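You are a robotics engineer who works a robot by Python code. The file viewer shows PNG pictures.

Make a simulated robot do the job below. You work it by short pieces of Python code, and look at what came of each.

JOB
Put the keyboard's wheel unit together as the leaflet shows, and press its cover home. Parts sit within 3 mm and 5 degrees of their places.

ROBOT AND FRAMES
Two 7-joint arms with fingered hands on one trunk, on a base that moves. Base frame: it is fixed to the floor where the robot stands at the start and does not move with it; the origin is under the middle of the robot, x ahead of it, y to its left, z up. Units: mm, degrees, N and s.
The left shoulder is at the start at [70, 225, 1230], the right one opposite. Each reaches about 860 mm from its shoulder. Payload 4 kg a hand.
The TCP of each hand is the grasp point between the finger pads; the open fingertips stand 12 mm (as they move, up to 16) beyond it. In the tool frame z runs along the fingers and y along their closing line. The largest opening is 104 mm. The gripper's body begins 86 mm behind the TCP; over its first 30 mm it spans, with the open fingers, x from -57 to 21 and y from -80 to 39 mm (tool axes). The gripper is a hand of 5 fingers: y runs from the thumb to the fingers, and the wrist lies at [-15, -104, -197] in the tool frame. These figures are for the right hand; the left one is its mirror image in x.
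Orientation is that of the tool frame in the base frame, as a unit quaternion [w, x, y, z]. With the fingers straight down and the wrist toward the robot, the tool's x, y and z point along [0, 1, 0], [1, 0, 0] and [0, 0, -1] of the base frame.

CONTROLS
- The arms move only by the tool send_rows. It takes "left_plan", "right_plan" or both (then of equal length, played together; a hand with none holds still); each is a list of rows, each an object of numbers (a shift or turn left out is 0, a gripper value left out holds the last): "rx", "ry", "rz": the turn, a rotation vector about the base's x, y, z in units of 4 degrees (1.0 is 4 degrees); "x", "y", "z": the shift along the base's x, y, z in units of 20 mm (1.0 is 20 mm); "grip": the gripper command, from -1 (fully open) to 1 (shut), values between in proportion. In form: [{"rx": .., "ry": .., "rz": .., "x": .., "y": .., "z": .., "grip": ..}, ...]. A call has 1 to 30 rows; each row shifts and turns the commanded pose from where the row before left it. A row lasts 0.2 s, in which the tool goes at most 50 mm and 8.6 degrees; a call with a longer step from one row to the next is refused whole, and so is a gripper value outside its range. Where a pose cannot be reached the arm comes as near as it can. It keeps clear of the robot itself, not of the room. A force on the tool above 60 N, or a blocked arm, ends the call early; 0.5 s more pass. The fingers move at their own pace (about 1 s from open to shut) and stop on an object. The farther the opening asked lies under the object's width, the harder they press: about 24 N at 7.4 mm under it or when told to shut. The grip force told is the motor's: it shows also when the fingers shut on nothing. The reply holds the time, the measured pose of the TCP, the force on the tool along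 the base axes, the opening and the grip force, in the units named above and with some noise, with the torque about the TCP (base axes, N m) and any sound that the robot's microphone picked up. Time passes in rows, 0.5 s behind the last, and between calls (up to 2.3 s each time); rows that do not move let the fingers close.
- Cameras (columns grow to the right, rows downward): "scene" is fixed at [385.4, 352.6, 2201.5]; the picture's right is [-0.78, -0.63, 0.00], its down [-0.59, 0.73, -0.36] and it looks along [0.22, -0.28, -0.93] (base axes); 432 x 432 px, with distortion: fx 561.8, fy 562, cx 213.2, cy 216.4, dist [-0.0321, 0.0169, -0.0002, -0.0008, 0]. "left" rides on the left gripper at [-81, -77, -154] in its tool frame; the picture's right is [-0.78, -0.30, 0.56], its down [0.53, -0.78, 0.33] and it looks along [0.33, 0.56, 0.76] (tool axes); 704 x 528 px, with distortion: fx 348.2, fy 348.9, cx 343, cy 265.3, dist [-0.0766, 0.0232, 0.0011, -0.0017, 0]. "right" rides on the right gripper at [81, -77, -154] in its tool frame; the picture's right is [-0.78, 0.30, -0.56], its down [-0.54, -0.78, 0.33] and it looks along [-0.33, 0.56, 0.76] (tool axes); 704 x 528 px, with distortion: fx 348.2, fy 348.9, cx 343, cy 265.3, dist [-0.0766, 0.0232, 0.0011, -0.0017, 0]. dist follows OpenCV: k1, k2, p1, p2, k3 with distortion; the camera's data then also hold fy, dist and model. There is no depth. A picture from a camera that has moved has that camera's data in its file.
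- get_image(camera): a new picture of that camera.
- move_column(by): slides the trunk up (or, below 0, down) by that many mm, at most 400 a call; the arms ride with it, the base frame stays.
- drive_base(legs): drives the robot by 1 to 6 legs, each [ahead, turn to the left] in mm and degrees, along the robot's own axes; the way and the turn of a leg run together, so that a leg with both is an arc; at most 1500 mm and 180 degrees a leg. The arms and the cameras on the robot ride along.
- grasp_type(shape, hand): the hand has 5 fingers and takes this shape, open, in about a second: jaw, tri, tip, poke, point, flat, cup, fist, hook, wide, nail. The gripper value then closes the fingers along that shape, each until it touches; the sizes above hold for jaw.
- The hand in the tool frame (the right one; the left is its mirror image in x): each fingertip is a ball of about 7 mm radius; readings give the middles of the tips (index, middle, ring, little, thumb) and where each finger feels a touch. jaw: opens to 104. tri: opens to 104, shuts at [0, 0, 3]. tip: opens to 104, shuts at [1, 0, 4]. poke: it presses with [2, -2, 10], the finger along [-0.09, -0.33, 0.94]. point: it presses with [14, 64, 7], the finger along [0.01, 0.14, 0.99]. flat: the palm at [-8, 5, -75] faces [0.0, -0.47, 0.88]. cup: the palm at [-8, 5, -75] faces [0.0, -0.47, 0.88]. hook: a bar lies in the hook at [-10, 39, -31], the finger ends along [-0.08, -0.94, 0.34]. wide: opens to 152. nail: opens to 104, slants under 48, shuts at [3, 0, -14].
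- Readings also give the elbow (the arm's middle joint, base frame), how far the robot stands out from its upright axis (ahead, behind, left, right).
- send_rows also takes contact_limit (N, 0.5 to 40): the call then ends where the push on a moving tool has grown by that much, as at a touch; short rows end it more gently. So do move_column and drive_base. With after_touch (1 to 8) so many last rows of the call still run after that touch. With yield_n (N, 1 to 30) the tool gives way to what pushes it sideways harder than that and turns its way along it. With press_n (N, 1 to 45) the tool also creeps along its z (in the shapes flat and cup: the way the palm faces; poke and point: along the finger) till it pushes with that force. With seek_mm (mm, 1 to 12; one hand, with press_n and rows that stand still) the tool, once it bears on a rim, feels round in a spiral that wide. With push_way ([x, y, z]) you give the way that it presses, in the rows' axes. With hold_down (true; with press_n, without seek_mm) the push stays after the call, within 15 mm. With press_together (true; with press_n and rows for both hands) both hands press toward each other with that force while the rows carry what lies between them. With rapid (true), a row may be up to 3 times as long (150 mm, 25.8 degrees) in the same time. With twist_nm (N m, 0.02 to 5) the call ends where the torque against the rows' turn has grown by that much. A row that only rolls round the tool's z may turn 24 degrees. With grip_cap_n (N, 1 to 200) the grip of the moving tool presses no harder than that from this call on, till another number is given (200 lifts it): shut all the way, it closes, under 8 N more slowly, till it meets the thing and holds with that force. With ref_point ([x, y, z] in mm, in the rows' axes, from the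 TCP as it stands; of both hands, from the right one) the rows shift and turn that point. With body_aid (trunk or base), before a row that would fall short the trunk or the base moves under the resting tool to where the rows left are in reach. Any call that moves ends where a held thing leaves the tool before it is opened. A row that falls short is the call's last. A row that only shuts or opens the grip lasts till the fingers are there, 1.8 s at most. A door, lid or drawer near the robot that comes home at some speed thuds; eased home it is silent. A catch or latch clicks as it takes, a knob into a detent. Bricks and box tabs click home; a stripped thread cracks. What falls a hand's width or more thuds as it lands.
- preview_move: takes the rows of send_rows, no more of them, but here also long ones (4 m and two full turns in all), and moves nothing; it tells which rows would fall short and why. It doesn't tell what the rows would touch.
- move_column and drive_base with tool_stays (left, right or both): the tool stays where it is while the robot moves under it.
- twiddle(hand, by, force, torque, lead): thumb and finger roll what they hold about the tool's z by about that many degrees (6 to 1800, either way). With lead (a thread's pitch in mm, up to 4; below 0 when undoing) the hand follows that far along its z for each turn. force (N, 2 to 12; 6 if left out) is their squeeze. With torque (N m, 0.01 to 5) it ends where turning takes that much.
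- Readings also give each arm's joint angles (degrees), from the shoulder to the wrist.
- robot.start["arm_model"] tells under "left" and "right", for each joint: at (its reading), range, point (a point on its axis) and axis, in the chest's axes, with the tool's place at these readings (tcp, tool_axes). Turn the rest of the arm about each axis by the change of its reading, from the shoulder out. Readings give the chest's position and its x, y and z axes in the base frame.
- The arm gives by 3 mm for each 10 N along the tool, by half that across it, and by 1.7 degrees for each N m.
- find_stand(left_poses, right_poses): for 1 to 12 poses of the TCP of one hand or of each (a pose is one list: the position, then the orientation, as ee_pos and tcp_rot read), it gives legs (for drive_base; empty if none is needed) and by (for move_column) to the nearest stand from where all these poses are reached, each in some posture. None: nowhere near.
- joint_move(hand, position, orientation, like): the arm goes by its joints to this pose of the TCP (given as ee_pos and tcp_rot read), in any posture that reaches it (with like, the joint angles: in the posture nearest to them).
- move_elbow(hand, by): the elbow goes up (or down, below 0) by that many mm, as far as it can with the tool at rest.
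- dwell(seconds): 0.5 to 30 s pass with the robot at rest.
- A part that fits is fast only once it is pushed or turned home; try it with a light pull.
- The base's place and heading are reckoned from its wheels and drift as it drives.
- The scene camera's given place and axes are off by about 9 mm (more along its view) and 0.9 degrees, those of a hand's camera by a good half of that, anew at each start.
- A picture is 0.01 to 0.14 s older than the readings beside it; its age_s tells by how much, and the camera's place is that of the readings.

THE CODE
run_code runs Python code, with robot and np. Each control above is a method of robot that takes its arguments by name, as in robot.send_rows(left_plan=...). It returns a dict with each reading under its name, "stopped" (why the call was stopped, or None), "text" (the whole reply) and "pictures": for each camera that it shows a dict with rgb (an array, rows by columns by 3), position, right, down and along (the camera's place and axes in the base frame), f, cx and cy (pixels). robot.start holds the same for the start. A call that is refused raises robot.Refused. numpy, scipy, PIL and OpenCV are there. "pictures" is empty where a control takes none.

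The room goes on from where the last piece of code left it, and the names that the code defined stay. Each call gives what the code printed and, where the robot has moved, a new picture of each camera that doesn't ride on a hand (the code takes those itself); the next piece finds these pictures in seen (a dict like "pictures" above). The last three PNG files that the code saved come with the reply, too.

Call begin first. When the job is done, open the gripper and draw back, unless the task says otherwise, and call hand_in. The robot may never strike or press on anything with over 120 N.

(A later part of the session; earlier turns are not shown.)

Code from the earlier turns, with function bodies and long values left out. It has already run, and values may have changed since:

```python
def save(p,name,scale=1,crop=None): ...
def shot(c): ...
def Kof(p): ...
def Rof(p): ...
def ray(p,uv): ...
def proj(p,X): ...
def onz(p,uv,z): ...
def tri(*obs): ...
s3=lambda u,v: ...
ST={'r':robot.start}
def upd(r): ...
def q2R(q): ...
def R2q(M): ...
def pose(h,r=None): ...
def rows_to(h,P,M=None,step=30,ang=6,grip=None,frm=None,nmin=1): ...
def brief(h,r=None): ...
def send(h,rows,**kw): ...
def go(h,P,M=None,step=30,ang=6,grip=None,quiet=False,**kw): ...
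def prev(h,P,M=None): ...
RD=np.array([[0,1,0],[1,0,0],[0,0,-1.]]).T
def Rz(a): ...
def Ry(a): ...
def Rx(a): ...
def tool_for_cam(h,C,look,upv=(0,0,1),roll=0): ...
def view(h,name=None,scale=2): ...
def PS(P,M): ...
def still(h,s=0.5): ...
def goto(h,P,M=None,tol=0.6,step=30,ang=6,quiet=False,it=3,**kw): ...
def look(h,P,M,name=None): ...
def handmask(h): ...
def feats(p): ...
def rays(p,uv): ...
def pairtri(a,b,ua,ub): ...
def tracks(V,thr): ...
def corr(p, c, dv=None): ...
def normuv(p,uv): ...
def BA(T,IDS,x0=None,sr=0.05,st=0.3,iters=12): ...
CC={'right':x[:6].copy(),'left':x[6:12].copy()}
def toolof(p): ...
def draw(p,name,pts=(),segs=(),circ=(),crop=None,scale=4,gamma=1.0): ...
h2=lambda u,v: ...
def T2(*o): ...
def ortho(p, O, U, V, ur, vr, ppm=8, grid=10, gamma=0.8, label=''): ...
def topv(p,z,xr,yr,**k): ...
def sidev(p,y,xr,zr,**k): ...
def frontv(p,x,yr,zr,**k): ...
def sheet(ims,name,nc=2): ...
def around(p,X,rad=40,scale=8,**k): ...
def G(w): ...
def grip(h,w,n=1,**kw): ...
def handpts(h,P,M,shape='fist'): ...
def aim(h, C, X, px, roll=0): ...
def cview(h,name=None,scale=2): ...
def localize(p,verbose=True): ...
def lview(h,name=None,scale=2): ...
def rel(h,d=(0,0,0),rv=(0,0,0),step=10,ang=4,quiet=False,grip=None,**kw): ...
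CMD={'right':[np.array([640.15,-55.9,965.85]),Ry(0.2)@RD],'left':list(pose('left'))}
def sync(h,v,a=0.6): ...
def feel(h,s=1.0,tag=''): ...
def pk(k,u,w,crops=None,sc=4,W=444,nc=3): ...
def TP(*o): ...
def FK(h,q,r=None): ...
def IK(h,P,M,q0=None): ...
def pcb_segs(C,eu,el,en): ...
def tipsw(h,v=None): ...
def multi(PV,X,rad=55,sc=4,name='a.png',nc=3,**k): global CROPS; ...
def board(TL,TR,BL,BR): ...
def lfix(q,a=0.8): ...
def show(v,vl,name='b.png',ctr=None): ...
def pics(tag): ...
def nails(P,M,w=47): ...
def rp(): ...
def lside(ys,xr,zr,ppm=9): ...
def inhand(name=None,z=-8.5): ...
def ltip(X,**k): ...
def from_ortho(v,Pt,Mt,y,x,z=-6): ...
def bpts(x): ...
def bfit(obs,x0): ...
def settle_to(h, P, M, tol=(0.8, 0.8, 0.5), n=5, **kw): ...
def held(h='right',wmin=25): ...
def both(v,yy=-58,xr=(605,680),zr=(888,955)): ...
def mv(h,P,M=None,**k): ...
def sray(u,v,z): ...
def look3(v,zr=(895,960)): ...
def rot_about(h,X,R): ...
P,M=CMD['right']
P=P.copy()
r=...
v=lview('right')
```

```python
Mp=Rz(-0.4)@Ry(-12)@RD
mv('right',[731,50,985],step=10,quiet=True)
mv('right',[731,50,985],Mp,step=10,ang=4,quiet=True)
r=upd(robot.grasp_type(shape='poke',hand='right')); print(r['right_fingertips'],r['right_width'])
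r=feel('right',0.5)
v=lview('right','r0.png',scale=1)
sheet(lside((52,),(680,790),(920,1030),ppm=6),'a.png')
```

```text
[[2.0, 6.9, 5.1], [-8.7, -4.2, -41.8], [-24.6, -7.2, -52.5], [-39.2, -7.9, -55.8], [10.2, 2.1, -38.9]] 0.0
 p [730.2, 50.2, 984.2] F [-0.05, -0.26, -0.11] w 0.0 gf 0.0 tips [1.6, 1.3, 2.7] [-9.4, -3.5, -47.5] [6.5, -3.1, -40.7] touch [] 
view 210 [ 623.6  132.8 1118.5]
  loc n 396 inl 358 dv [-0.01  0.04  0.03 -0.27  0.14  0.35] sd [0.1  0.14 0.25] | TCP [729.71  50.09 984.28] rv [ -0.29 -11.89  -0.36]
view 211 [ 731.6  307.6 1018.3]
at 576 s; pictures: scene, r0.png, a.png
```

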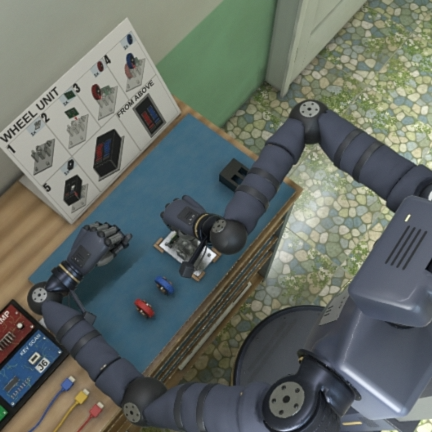

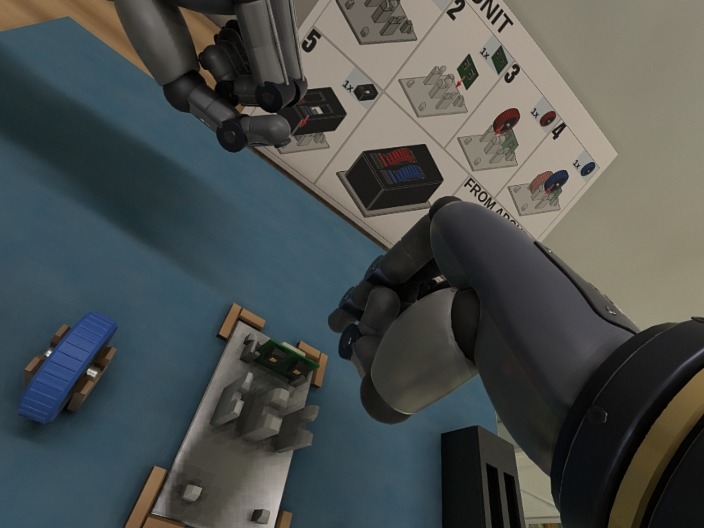

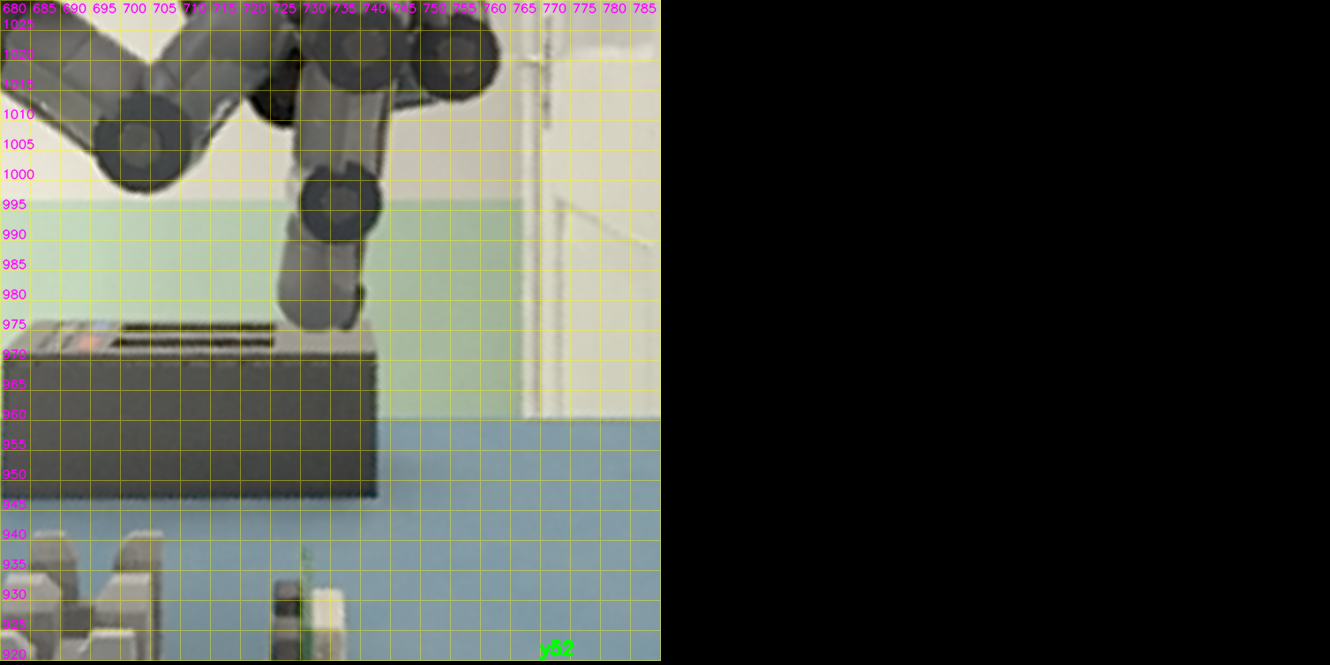

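```python
sync('right',v,0.7)
mv('right',[728.3,49.2,946],Mp,step=6,quiet=True); still('right',0.5)
v=lview('right'); sync('right',v,0.7)
a=lside((52,),(700,760),(905,965),ppm=9)
r=mv('right',[728.3,49.2,936],Mp,step=0.8,contact_limit=4); print(r['text'][:300]); feel('right',0.7,'press')
v=lview('right')
sheet(a+lside((52,),(700,760),(905,965),ppm=9),'a.png')
```

```text
sync [-1.29  0.09 -0.72] [-0.25  0.11  0.01]
view 212 [ 623.1  132.4 1079.8]
  loc n 412 inl 365 dv [ 0.04  0.03  0.05 -0.28 -0.07  0.99] sd [0.11 0.14 0.25] | TCP [729.02  49.38 946.14] rv [ -0.3  -11.84  -0.4 ]
  sync [0.72 0.18 0.14] [-0.26  0.16 -0.03]
view 213 [ 731.6  307.6 1018.2]
right t 581.8 pos [729.8  49.3 940.1] rv [  0.   -12.34  -0.32] F [-0.1, 1.3, 2.3] T [0.02, -0.01, 0.04] w 0.0 gf 0.1 stop stopped in row 12 (right hand): the force on the tool changed by as much as was asked; the commanded pose now lies on the row's line, as far along as the tool got
    right_touch: [[2.3, 0.9, 8.5], -, -, -, -]
['time_s: 581.8', 'left_ee_pos: [801.3, 131.4, 997.9]']
time_s: 581.8
left_ee_pos: [801.3, 131.4, 997.9]
left_tcp_rot: [0.475, 0.88, -0.02, -0.02]
left_force: [-0.3, 0.2, -0.3]
left_wrist_torque: [-0.01, 0.0, -0.02]
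left_width: 0.0
left_grip_force: 0.1
left_shape: fist
left_fingertips: [[-6.2, -5.5, -58.2], [10.0, -6.6, -57.8], [25.4, -10.5, -63.3], [37.
press p [727.6, 49.2, 941.1] F [0.28, 0.2, 2.4] w 0.0 gf 0.1 tips [2.1, 1.5, 2.3] [-9.4, -3.5, -47.5] [6.5, -3.1, -40.7] touch [[1.6, 1.6, 9.0]] 
view 214 [ 619.8  131.2 1075.3]
  loc n 413 inl 362 dv [ 0.06  0.06  0.04  0.79  0.38 -0.33] sd [0.11 0.14 0.27] | TCP [727.86  49.49 940.64] rv [  0.05 -12.28  -0.41]
view 215 [ 731.3  307.7 1018.4]
at 583 s; pictures: scene, a.png
```

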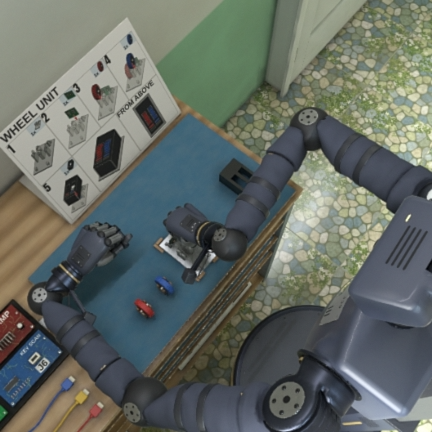

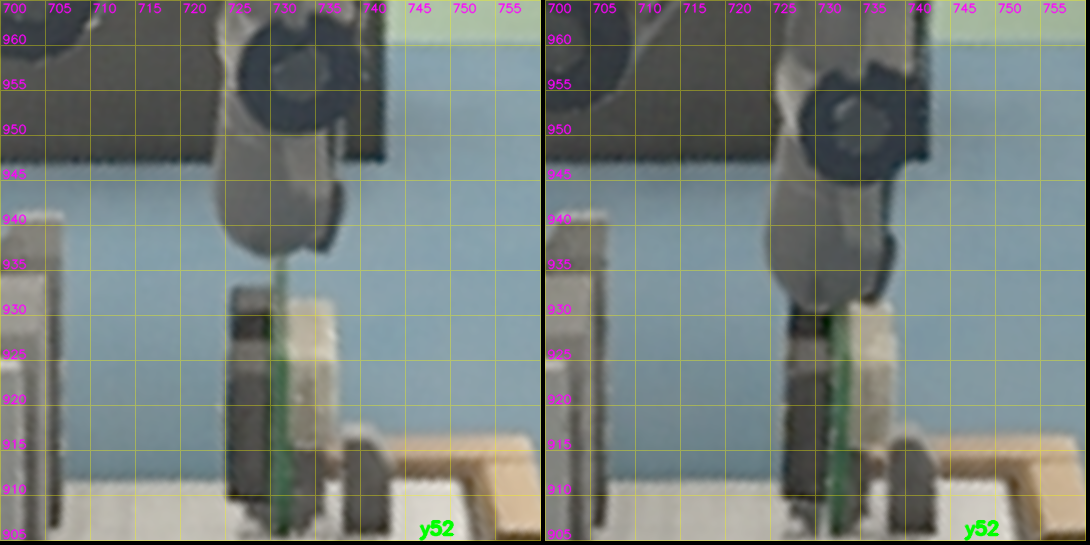

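```python
P=CMD['right'][0].copy()
mv('right',P+[-0.8,0,0.3],Mp,step=0.5,quiet=True); feel('right',0.5)
mv('right',P+[-0.8,0,8],Mp,step=1.5,quiet=True)
mv('right',[715,40,985],Mp,step=10,quiet=True); still('right',0.5)
v=lview('right','r0.png',scale=2)
sheet(lside((31,70),(700,760),(895,955),ppm=9),'a.png')
```

```text
p [727.4, 49.2, 940.3] F [0.17, 0.22, 1.75] w 0.0 gf 0.1 tips [1.9, -0.4, 3.5] [-9.4, -3.5, -47.5] [6.5, -3.1, -40.7] touch [[1.8, 0.8, 8.6]] 
view 216 [ 607.2  120.5 1118.2]
  loc n 436 inl 391 dv [ 0.11  0.03  0.01 -0.38  0.54  0.11] sd [0.1  0.13 0.25] | TCP [713.08  39.03 983.13] rv [  0.08 -11.85  -0.4 ]
view 217 [ 731.6  307.5 1018.3]
at 587 s; pictures: scene, r0.png, a.png
```

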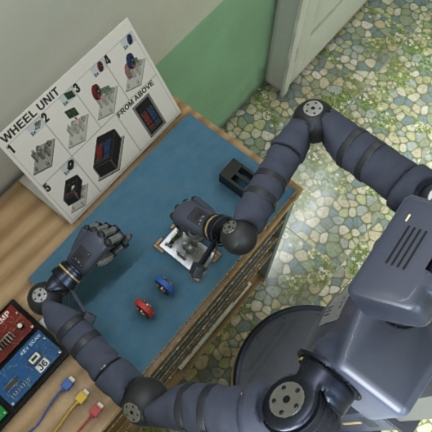

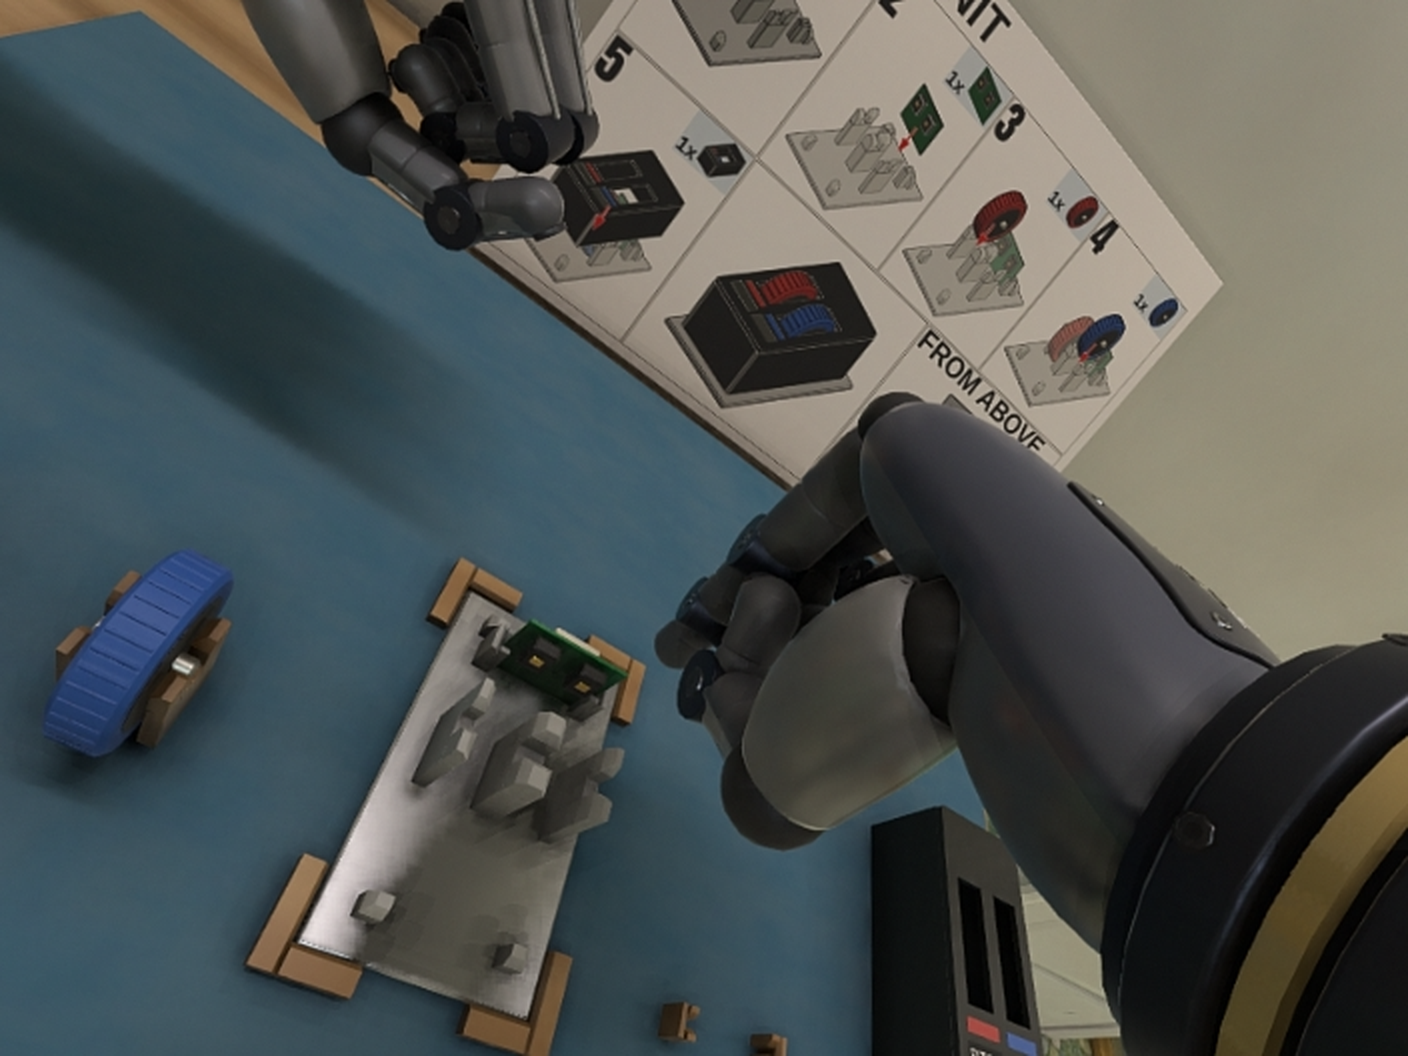

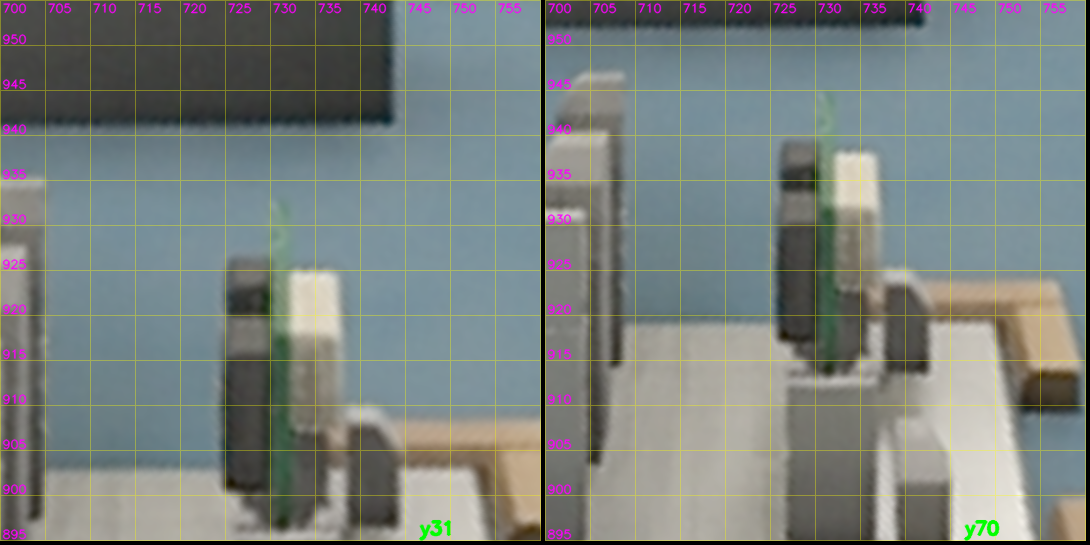

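```python
PL2,ML2=aim('left',(675,470,1010),(674,225,925),(520,340),30)
hp=handpts('left',PL2,ML2); print(PL2,hp.min(0),hp.max(0))
prev('left',PL2,ML2)
Mw=Rz(-0.4)@Ry(-24)@RD
for P in ([674,225,990],[674,225,925],[693,64,926]):
    r=prev('right',np.array(P,float),Mw)
```

```text
[746.57 294.05 994.67] [674.42 280.22 955.59] [ 811.63  515.42 1096.82]
every row is in reach
left fingertips at the last pose, as now bent (base frame): [[744.0, 346.0, 1020.0], [760.0, 347.0, 1019.0], [775.0, 352.0, 1018.0], [787.0, 354.0, 1020.0], [728.0, 302.0, 1020.0]]
every row is in reach
right fingertips at the last pose, as now bent (base frame): [[676.0, 227.0, 988.0], [652.0, 217.0, 1032.0], [646.0, 201.0, 1039.0], [642.0, 189.0, 1045.0], [655.0, 232.0, 1027.0]]
right hand would fall short: row 7 (row 7: the arm would meet the robot's body; short by 10.0 mm and 1.0 degrees; the last pose is in reach with the trunk moved by -150.0 mm; with body_aid the robot looks for a place from which the rows are in reach)
right fingertips at the last pose, as now bent (base frame): [[676.0, 227.0, 923.0], [652.0, 217.0, 967.0], [646.0, 201.0, 973.0], [642.0, 189.0, 979.0], [655.0, 232.0, 962.0]]
every row is in reach
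right fingertips at the last pose, as now bent (base frame): [[695.0, 66.0, 924.0], [671.0, 56.0, 968.0], [664.0, 40.0, 974.0], [661.0, 28.0, 980.0], [674.0, 71.0, 963.0]]
at 587 s; pictures: scene
```

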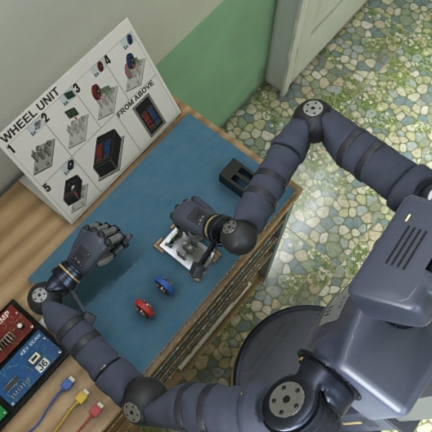

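```python
mv('left',PL2,ML2,step=20,ang=3)
still('left',0.5)
vl=lview('left','l0.png',scale=1)
print(ST['r']['left_elbow'],ST['r']['right_elbow'])
for P in ([674,225,990],[674,225,925],[674,157,925]):
    r=prev('right',np.array(P,float),Mw)
    print(IK('right',np.array(P,float),Mw))
```

```text
left t 589.5 pos [746.6 295.1 995.1] rv [-47.85 -44.47 -83.21] F [0.0, 0.1, 0.2] T [0.0, -0.01, 0.0] w 0.0 gf 0.1 stop None
view 218 [ 674.3  470.3 1009.8]
  loc n 44 inl 34 dv [-0.08 -0.05 -0.05 -0.37 -0.75  1.17] sd [0.54 0.55 0.45] | TCP [745.85 293.77 995.41] rv [-47.76 -44.32 -83.27]
[475.2, 438.3, 1060.7] [608.8, -282.0, 1149.9]
every row is in reach
right fingertips at the last pose, as now bent (base frame): [[676.0, 227.0, 988.0], [652.0, 217.0, 1032.0], [646.0, 201.0, 1039.0], [642.0, 189.0, 1045.0], [655.0, 232.0, 1027.0]]
(array([  72.48,  -20.64,  -95.77,   86.77,   14.09, -106.34,   99.78]), np.float64(0.00787507764463618), array([[ 291.86, -155.06, 1228.  ],
       [ 292.2 , -225.06, 1228.01],
       [ 380.42, -189.76, 1200.08],
       [ 578.83,  -88.75, 1135.2 ],
       [ 565.34,   11.4 , 1128.93],
       [ 498.22,  211.19, 1127.62],
       [ 546.33,  210.81, 1101.01]]))
right hand would fall short: row 7 (row 7: the arm would meet the robot's body; short by 10.0 mm and 1.0 degrees; the last pose is in reach with the trunk moved by -150.0 mm; with body_aid the robot looks for a place from which the rows are in reach)
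right fingertips at the last pose, as now bent (base frame): [[676.0, 227.0, 923.0], [652.0, 217.0, 967.0], [646.0, 201.0, 973.0], [642.0, 189.0, 979.0], [655.0, 232.0, 962.0]]
(array([  46.22,  -19.34,  -85.63,   81.83,  -16.51, -100.21,   83.2 ]), np.float64(0.006516455461917529), array([[ 291.86, -155.06, 1228.  ],
       [ 292.2 , -225.06, 1228.01],
       [ 359.5 , -191.98, 1163.32],
       [ 512.73,  -95.92, 1018.16],
       [ 517.55,    5.09, 1023.07],
       [ 498.23,  211.2 , 1062.63],
       [ 546.33,  210.81, 1036.01]]))
every row is in reach
right fingertips at the last pose, as now bent (base frame): [[676.0, 159.0, 924.0], [651.0, 148.0, 968.0], [645.0, 132.0, 974.0], [642.0, 121.0, 980.0], [655.0, 163.0, 963.0]]
(array([ 32.89,  -9.83, -75.12,  97.26, -30.13, -98.26,  68.97]), np.float64(0.0037520262277032724), array([[ 291.86, -155.06, 1228.  ],
       [ 292.2 , -225.06, 1228.01],
       [ 345.09, -207.95, 1146.05],
       [ 470.96, -148.89,  960.44],
       [ 487.06,  -51.4 ,  982.5 ],
       [ 498.23,  143.21, 1062.64],
       [ 546.33,  142.82, 1036.01]]))
at 590 s; pictures: scene, l0.png
```

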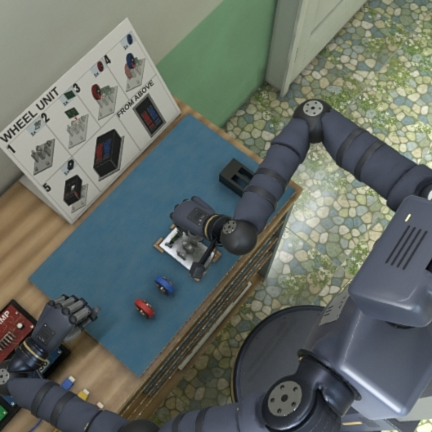

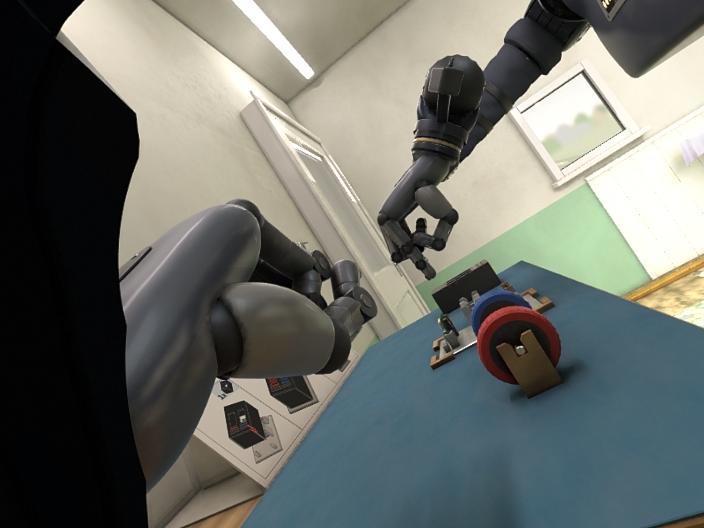

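```python
for pit in (-5,-10,-15,-20):
    Mw=Rz(-0.4)@Ry(pit)@RD
    rows=rows_to('right',np.array([674,225,990.]),Mw)+rows_to('right',np.array([674,225,922.]),Mw,frm=[np.array([674,225,990.]),Mw],step=10)
    r=robot.preview_move(right_plan=rows); print(pit,r['text'].split('\n')[0])
sheet(lside((233,218),(635,715),(888,955),ppm=8),'a.png')
```

```text
-5 every row is in reach
-10 every row is in reach
-15 every row is in reach
-20 right hand would fall short: row 9, 12, 14 (row 9: the arm would meet the robot's body; short by 10.0 mm and 0.0 degrees; the last pose is in reach with the trunk moved by -50.0 mm; with body_aid the robot looks for a place from which the rows are in reach)
view 219 [ 674.3  470.3 1009.8]
at 590 s; pictures: scene, a.png
```

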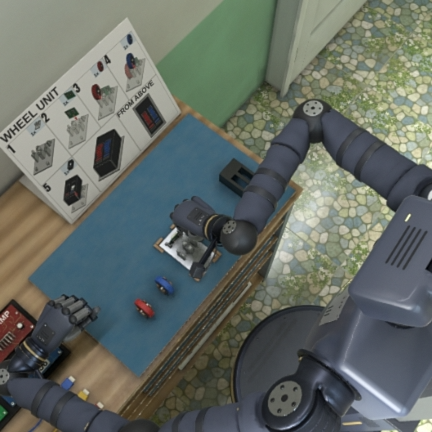

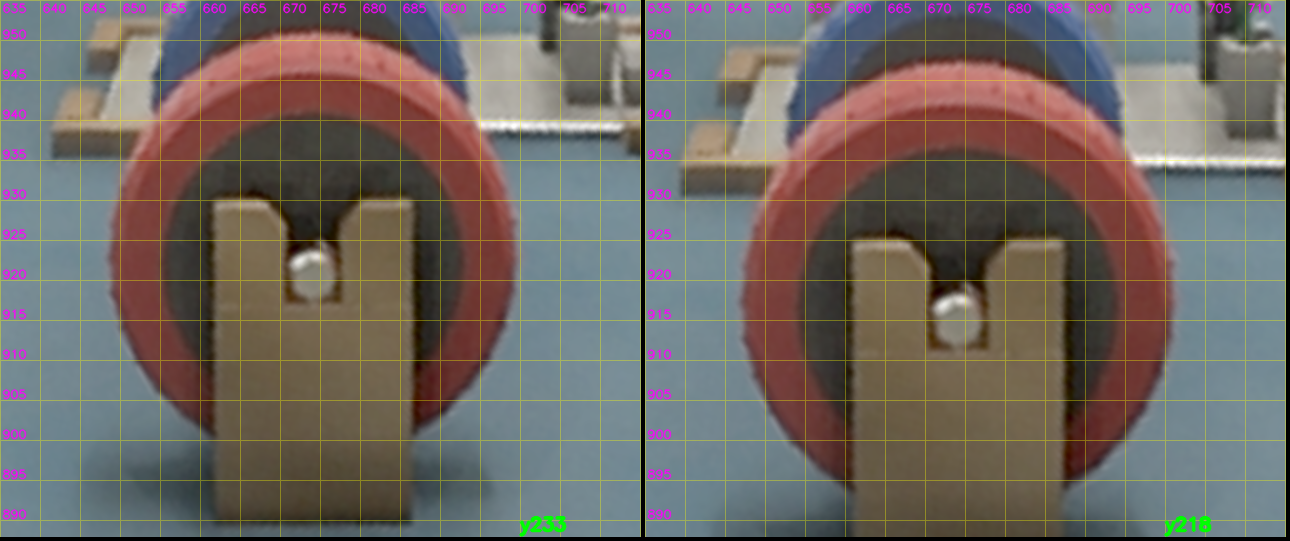

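```python
Mw=Rz(-0.4)@Ry(-12)@RD
sync('right',v,0.7)
mv('right',[700,50,995],Mw,step=10,quiet=True)
r=upd(robot.grasp_type(shape='tri',hand='right'))
grip('right',68,n=3)
mv('right',[674,225,985],Mw,step=20); 
mv('right',[674,225,965],Mw,step=8,quiet=True); feel('right',0.5)
v=lview('right','r0.png',scale=2)
sheet(lside((226,),(610,740),(888,1010),ppm=6),'a.png')
```

```text
sync [-1.92 -0.97 -1.87] [0.12 0.15 0.01]
right t 591.1 pos [697.3  50.7 996.2] rv [  0.08 -11.77  -0.41] F [-0.9, 0.2, 1.0] T [-0.01, -0.04, -0.03] w 0.0 gf 0.1 stop None
  OFF by 3.0364452901378542
w 68.2 gf 0.1 F [0.5, 0.3, -1.2] [[7.9, 41.5, 4.4], [-9.0, 40.9, 4.2], [-24.7, -6.8, -55.1], [-36.1, -8.1, -61.8], [0.4, -41.5, 3.3]] None
right t 595.9 pos [674.7 223.4 986.4] rv [  0.08 -11.77  -0.41] F [0.6, 0.3, 0.1] T [-0.04, -0.03, 0.01] w 68.2 gf 0.0 stop None
 p [674.0, 223.2, 966.6] F [-0.13, 0.01, -0.2] w 68.2 gf 0.1 tips [7.9, 41.5, 4.4] [-9.0, 40.9, 4.2] [-0.5, -41.9, 1.9] touch [] 
view 220 [ 567.6  306.  1100.8]
  loc n 331 inl 292 dv [ 0.04  0.01  0.02  0.11 -0.62  0.84] sd [0.2  0.18 0.31] | TCP [674.   223.44 966.45] rv [  0.09 -11.85  -0.39]
view 221 [ 674.3  470.3 1009.8]
at 597 s; pictures: scene, r0.png, a.png
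```

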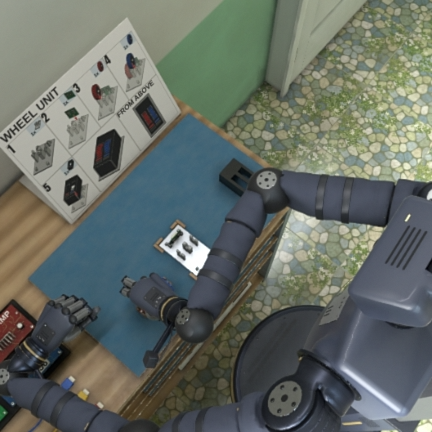

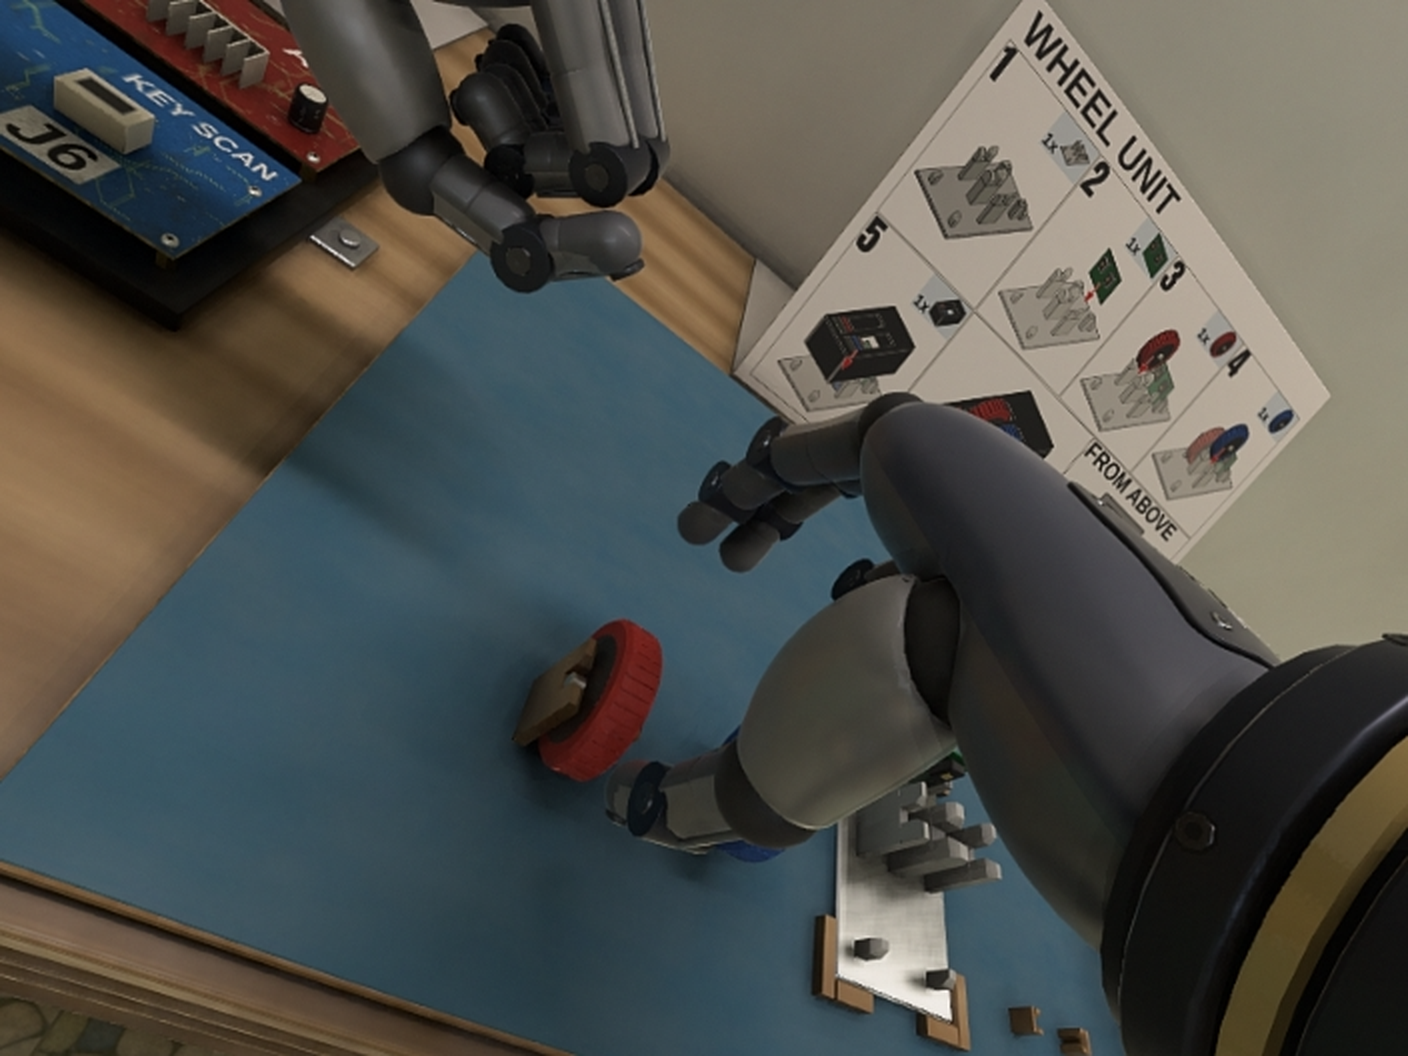

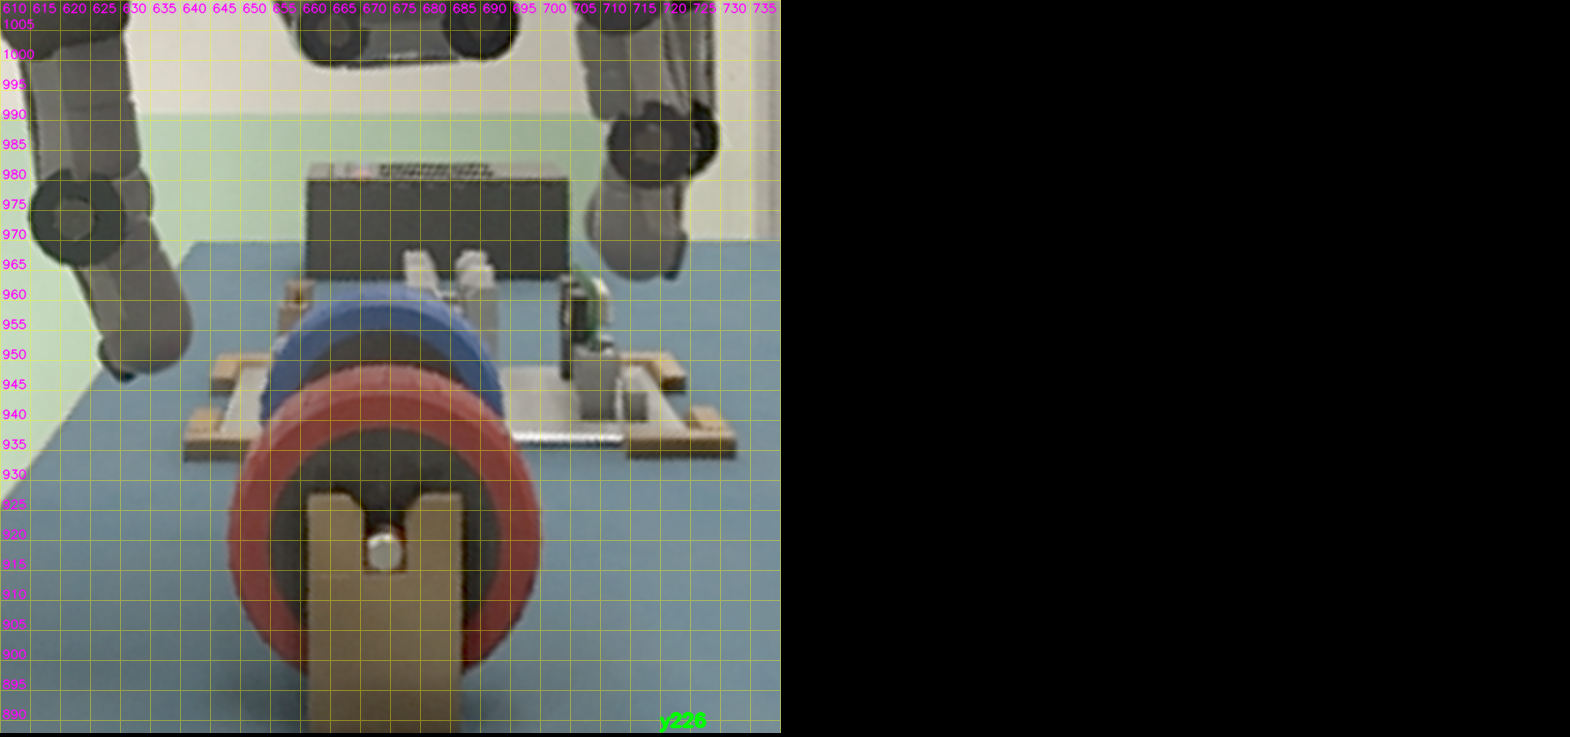

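```python
def wheel_segs(C,ax=None,R=25.5,hw=7.5):
    ax=Rz(-0.4)@np.array([0,1.,0]) if ax is None else np.array(ax)/np.linalg.norm(ax)
    e1=np.cross(ax,[0,0,1.]); e1/=np.linalg.norm(e1); e2=np.cross(e1,ax); a=np.linspace(0,2*np.pi,60); C=np.array(C,float)
    c=np.outer(np.cos(a),e1)+np.outer(np.sin(a),e2)
    return [C+s*hw*ax+R*c for s in (1,-1)]+[C+12*ax+3*c]
sync('right',v,0.7)
mv('right',[673.3,225.8,945],Mw,step=6,quiet=True); still('right',0.5)
v=lview('right')
sheet([around(v,(674.1,225.5,921.7),rad=55,scale=7,segs=wheel_segs((674.1,225.5,921.7)),gamma=0.6),around(v,(674.1,225.5,921.7),rad=55,scale=7,gamma=0.6)],'a.png')
```

```text
sync [ 0.   -1.56  1.45] [0.13 0.15 0.02]
view 222 [ 566.6  311.7 1078.4]
  loc n 374 inl 323 dv [ 0.14  0.08  0.02  0.37 -1.68  0.82] sd [0.18 0.16 0.28] | TCP [673.62 227.42 944.71] rv [ -0.16 -12.03  -0.4 ]
at 599 s; pictures: scene, a.png
```

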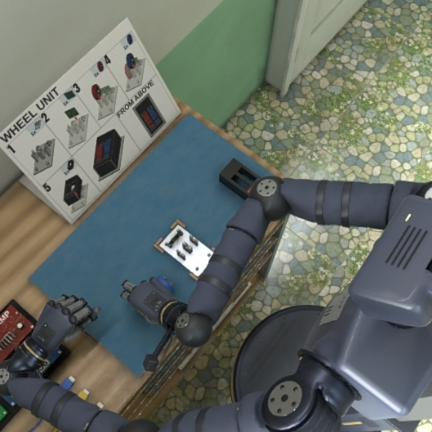

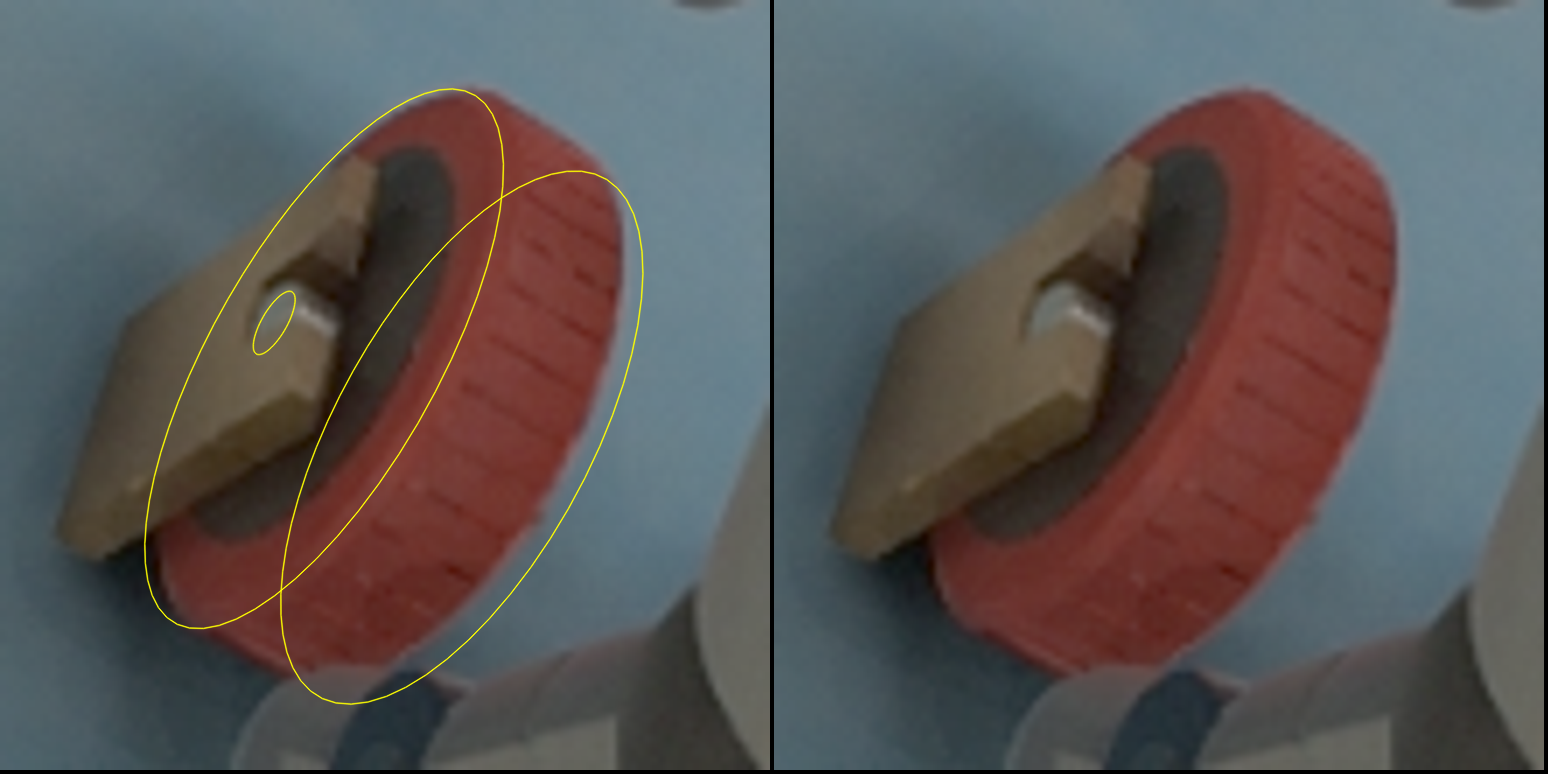

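```python
sync('right',v,0.7)
Pw=np.array([673.2,226.1,925.0])
r=mv('right',Pw,Mw,step=4,contact_limit=2.5,quiet=True); print(r['stopped'])
grip('right',58,n=2)
v=settle_to('right',Pw,Mw,tol=(0.6,0.7,0.6),n=4)
feel('right',0.5)
sheet(lside((226,),(620,730),(888,970),ppm=7)+[draw(v,None,crop=(270,230,420,420),scale=3,gamma=0.6)],'a.png')
```

```text
sync [ 0.32  1.62 -0.29] [-0.11 -0.03 -0.02]
None
w 58.2 gf 0.1 F [0.9, -0.4, 0.0] [[8.2, 35.7, 4.1], [-9.2, 36.2, 4.5], [-24.7, -6.8, -55.1], [-36.1, -8.1, -61.8], [0.0, -36.2, 3.4]] None
view 223 [ 565.9  308.9 1059.8]
   err tool [ 0.15 -0.32 -0.95]
  sync [-0.51  0.15  0.87] [-0.28 -0.08  0.04]
view 224 [ 566.2  309.1 1058.2]
   err tool [ 0.48 -0.86  0.67]
  sync [-0.69  0.48 -0.83] [ 0.09  0.21 -0.01]
view 225 [ 566.1  308.2 1059.2]
   err tool [-0.06 -0.45 -0.14]
 p [672.8, 225.1, 924.5] F [-0.02, -0.43, 0.05] w 57.6 gf 0.0 tips [8.2, 35.7, 4.1] [-9.2, 36.2, 4.5] [-0.8, -36.7, 2.9] touch [] 
view 226 [ 674.3  470.4 1009.8]
at 605 s; pictures: scene, a.png
```

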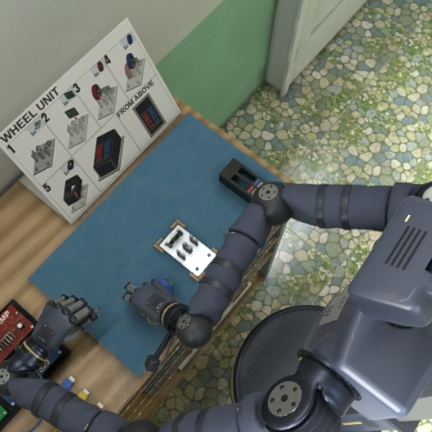

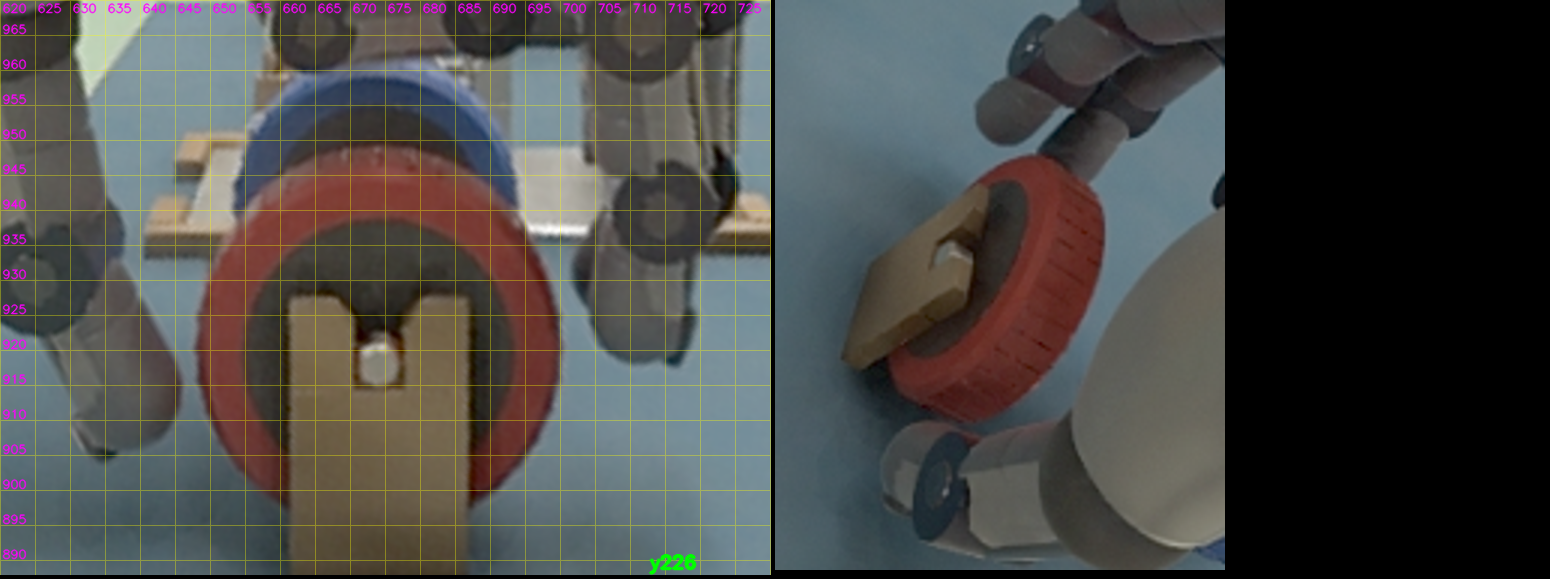

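```python
grip('right',0,n=1,grip_cap_n=6)
feel('right',1.0); feel('right',1.0)
v=lview('right')
def wl(v,yy,xr=(620,730),zr=(888,970)):
    sheet(lside((yy,),xr,zr,ppm=7)+[draw(v,None,crop=(270,230,420,420),scale=3,gamma=0.6)],'a.png')
wl(v,226)
```

```text
w 45.3 gf 5.7 F [1.0, 0.8, -1.0] [[9.5, 28.9, 4.7], [-9.7, 28.5, 3.2], [-25.4, -6.7, -59.0], [-35.5, -7.5, -65.4], [0.8, -30.9, 2.8]] None
 p [672.7, 225.6, 924.2] F [0.04, -0.18, 0.03] w 45.1 gf 6.0 tips [9.5, 28.9, 4.7] [-9.7, 28.5, 3.2] [0.8, -30.9, 2.8] touch [[4.5, 24.8, 3.7], [-6.0, 25.2, 3.0], [0.6, -25.9, 2.4]] 
 p [672.7, 225.5, 924.2] F [-0.1, 0.24, 0.2] w 45.1 gf 6.0 tips [9.5, 28.9, 4.7] [-9.7, 28.5, 3.2] [0.8, -30.9, 2.8] touch [[5.1, 24.9, 3.1], [-6.0, 25.5, 3.1], [0.3, -26.4, 2.5]] 
view 227 [ 564.8  307.5 1059.4]
  loc n 386 inl 334 dv [ 0.03 -0.01  0.02  1.    0.1   0.35] sd [0.18 0.16 0.25] | TCP [672.81 226.3  924.74] rv [  0.35 -12.14  -0.39]
view 228 [ 674.3  470.4 1009.8]
at 608 s; pictures: scene, a.png
```

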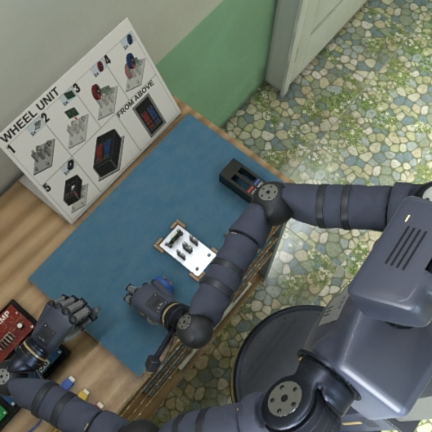

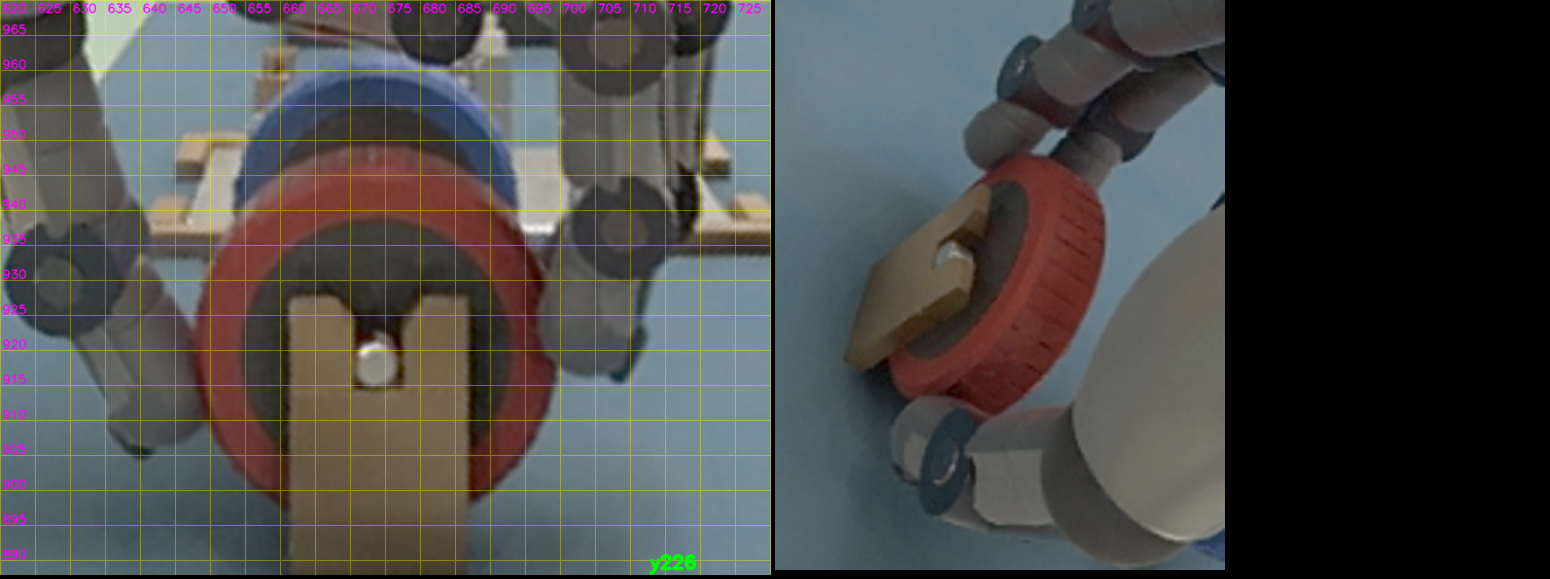

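```python
def wp(): return draw(corr(view('right'),CC['right']),None,crop=(290,250,410,400),scale=4,gamma=0.6)
a0=wp()
P=CMD['right'][0].copy()
mv('right',P+[0,0,4],step=1,quiet=True); feel('right',0.7,'up4')
a1=wp()
rows=[]
for i in range(7): rows+=[{'z':0.05},{'z':0.05},{'z':-0.05},{'z':-0.05}]
r=upd(robot.send_rows(right_plan=rows)); print(r['stopped'])
feel('right',0.7,'wig')
a2=wp()
sheet([a0,a1,a2],'a.png',nc=3)
sheet(lside((226,),(620,730),(888,970),ppm=7),'b.png')
```

```text
view 229 [ 564.8  307.5 1059.4]
up4 p [673.3, 226.0, 928.6] F [-0.19, -0.07, -0.19] w 44.7 gf 6.4 tips [9.5, 28.9, 4.7] [-9.7, 28.5, 3.2] [0.8, -30.9, 2.8] touch [[5.0, 24.5, 3.0], [-5.9, 25.5, 2.9], [0.0, -26.0, 2.0]] 
view 230 [ 566.7  307.6 1064.7]
None
wig p [673.0, 224.5, 928.6] F [0.38, -0.1, -0.17] w 45.2 gf 5.7 tips [9.5, 28.9, 4.7] [-9.7, 28.5, 3.2] [0.8, -30.9, 2.8] touch [[5.5, 24.4, 3.7], [-4.9, 25.5, 3.3], [0.2, -25.9, 2.9]] 
view 231 [ 566.1  307.4 1063. ]
view 232 [ 674.3  470.4 1009.8]
at 616 s; pictures: scene, a.png, b.png
```

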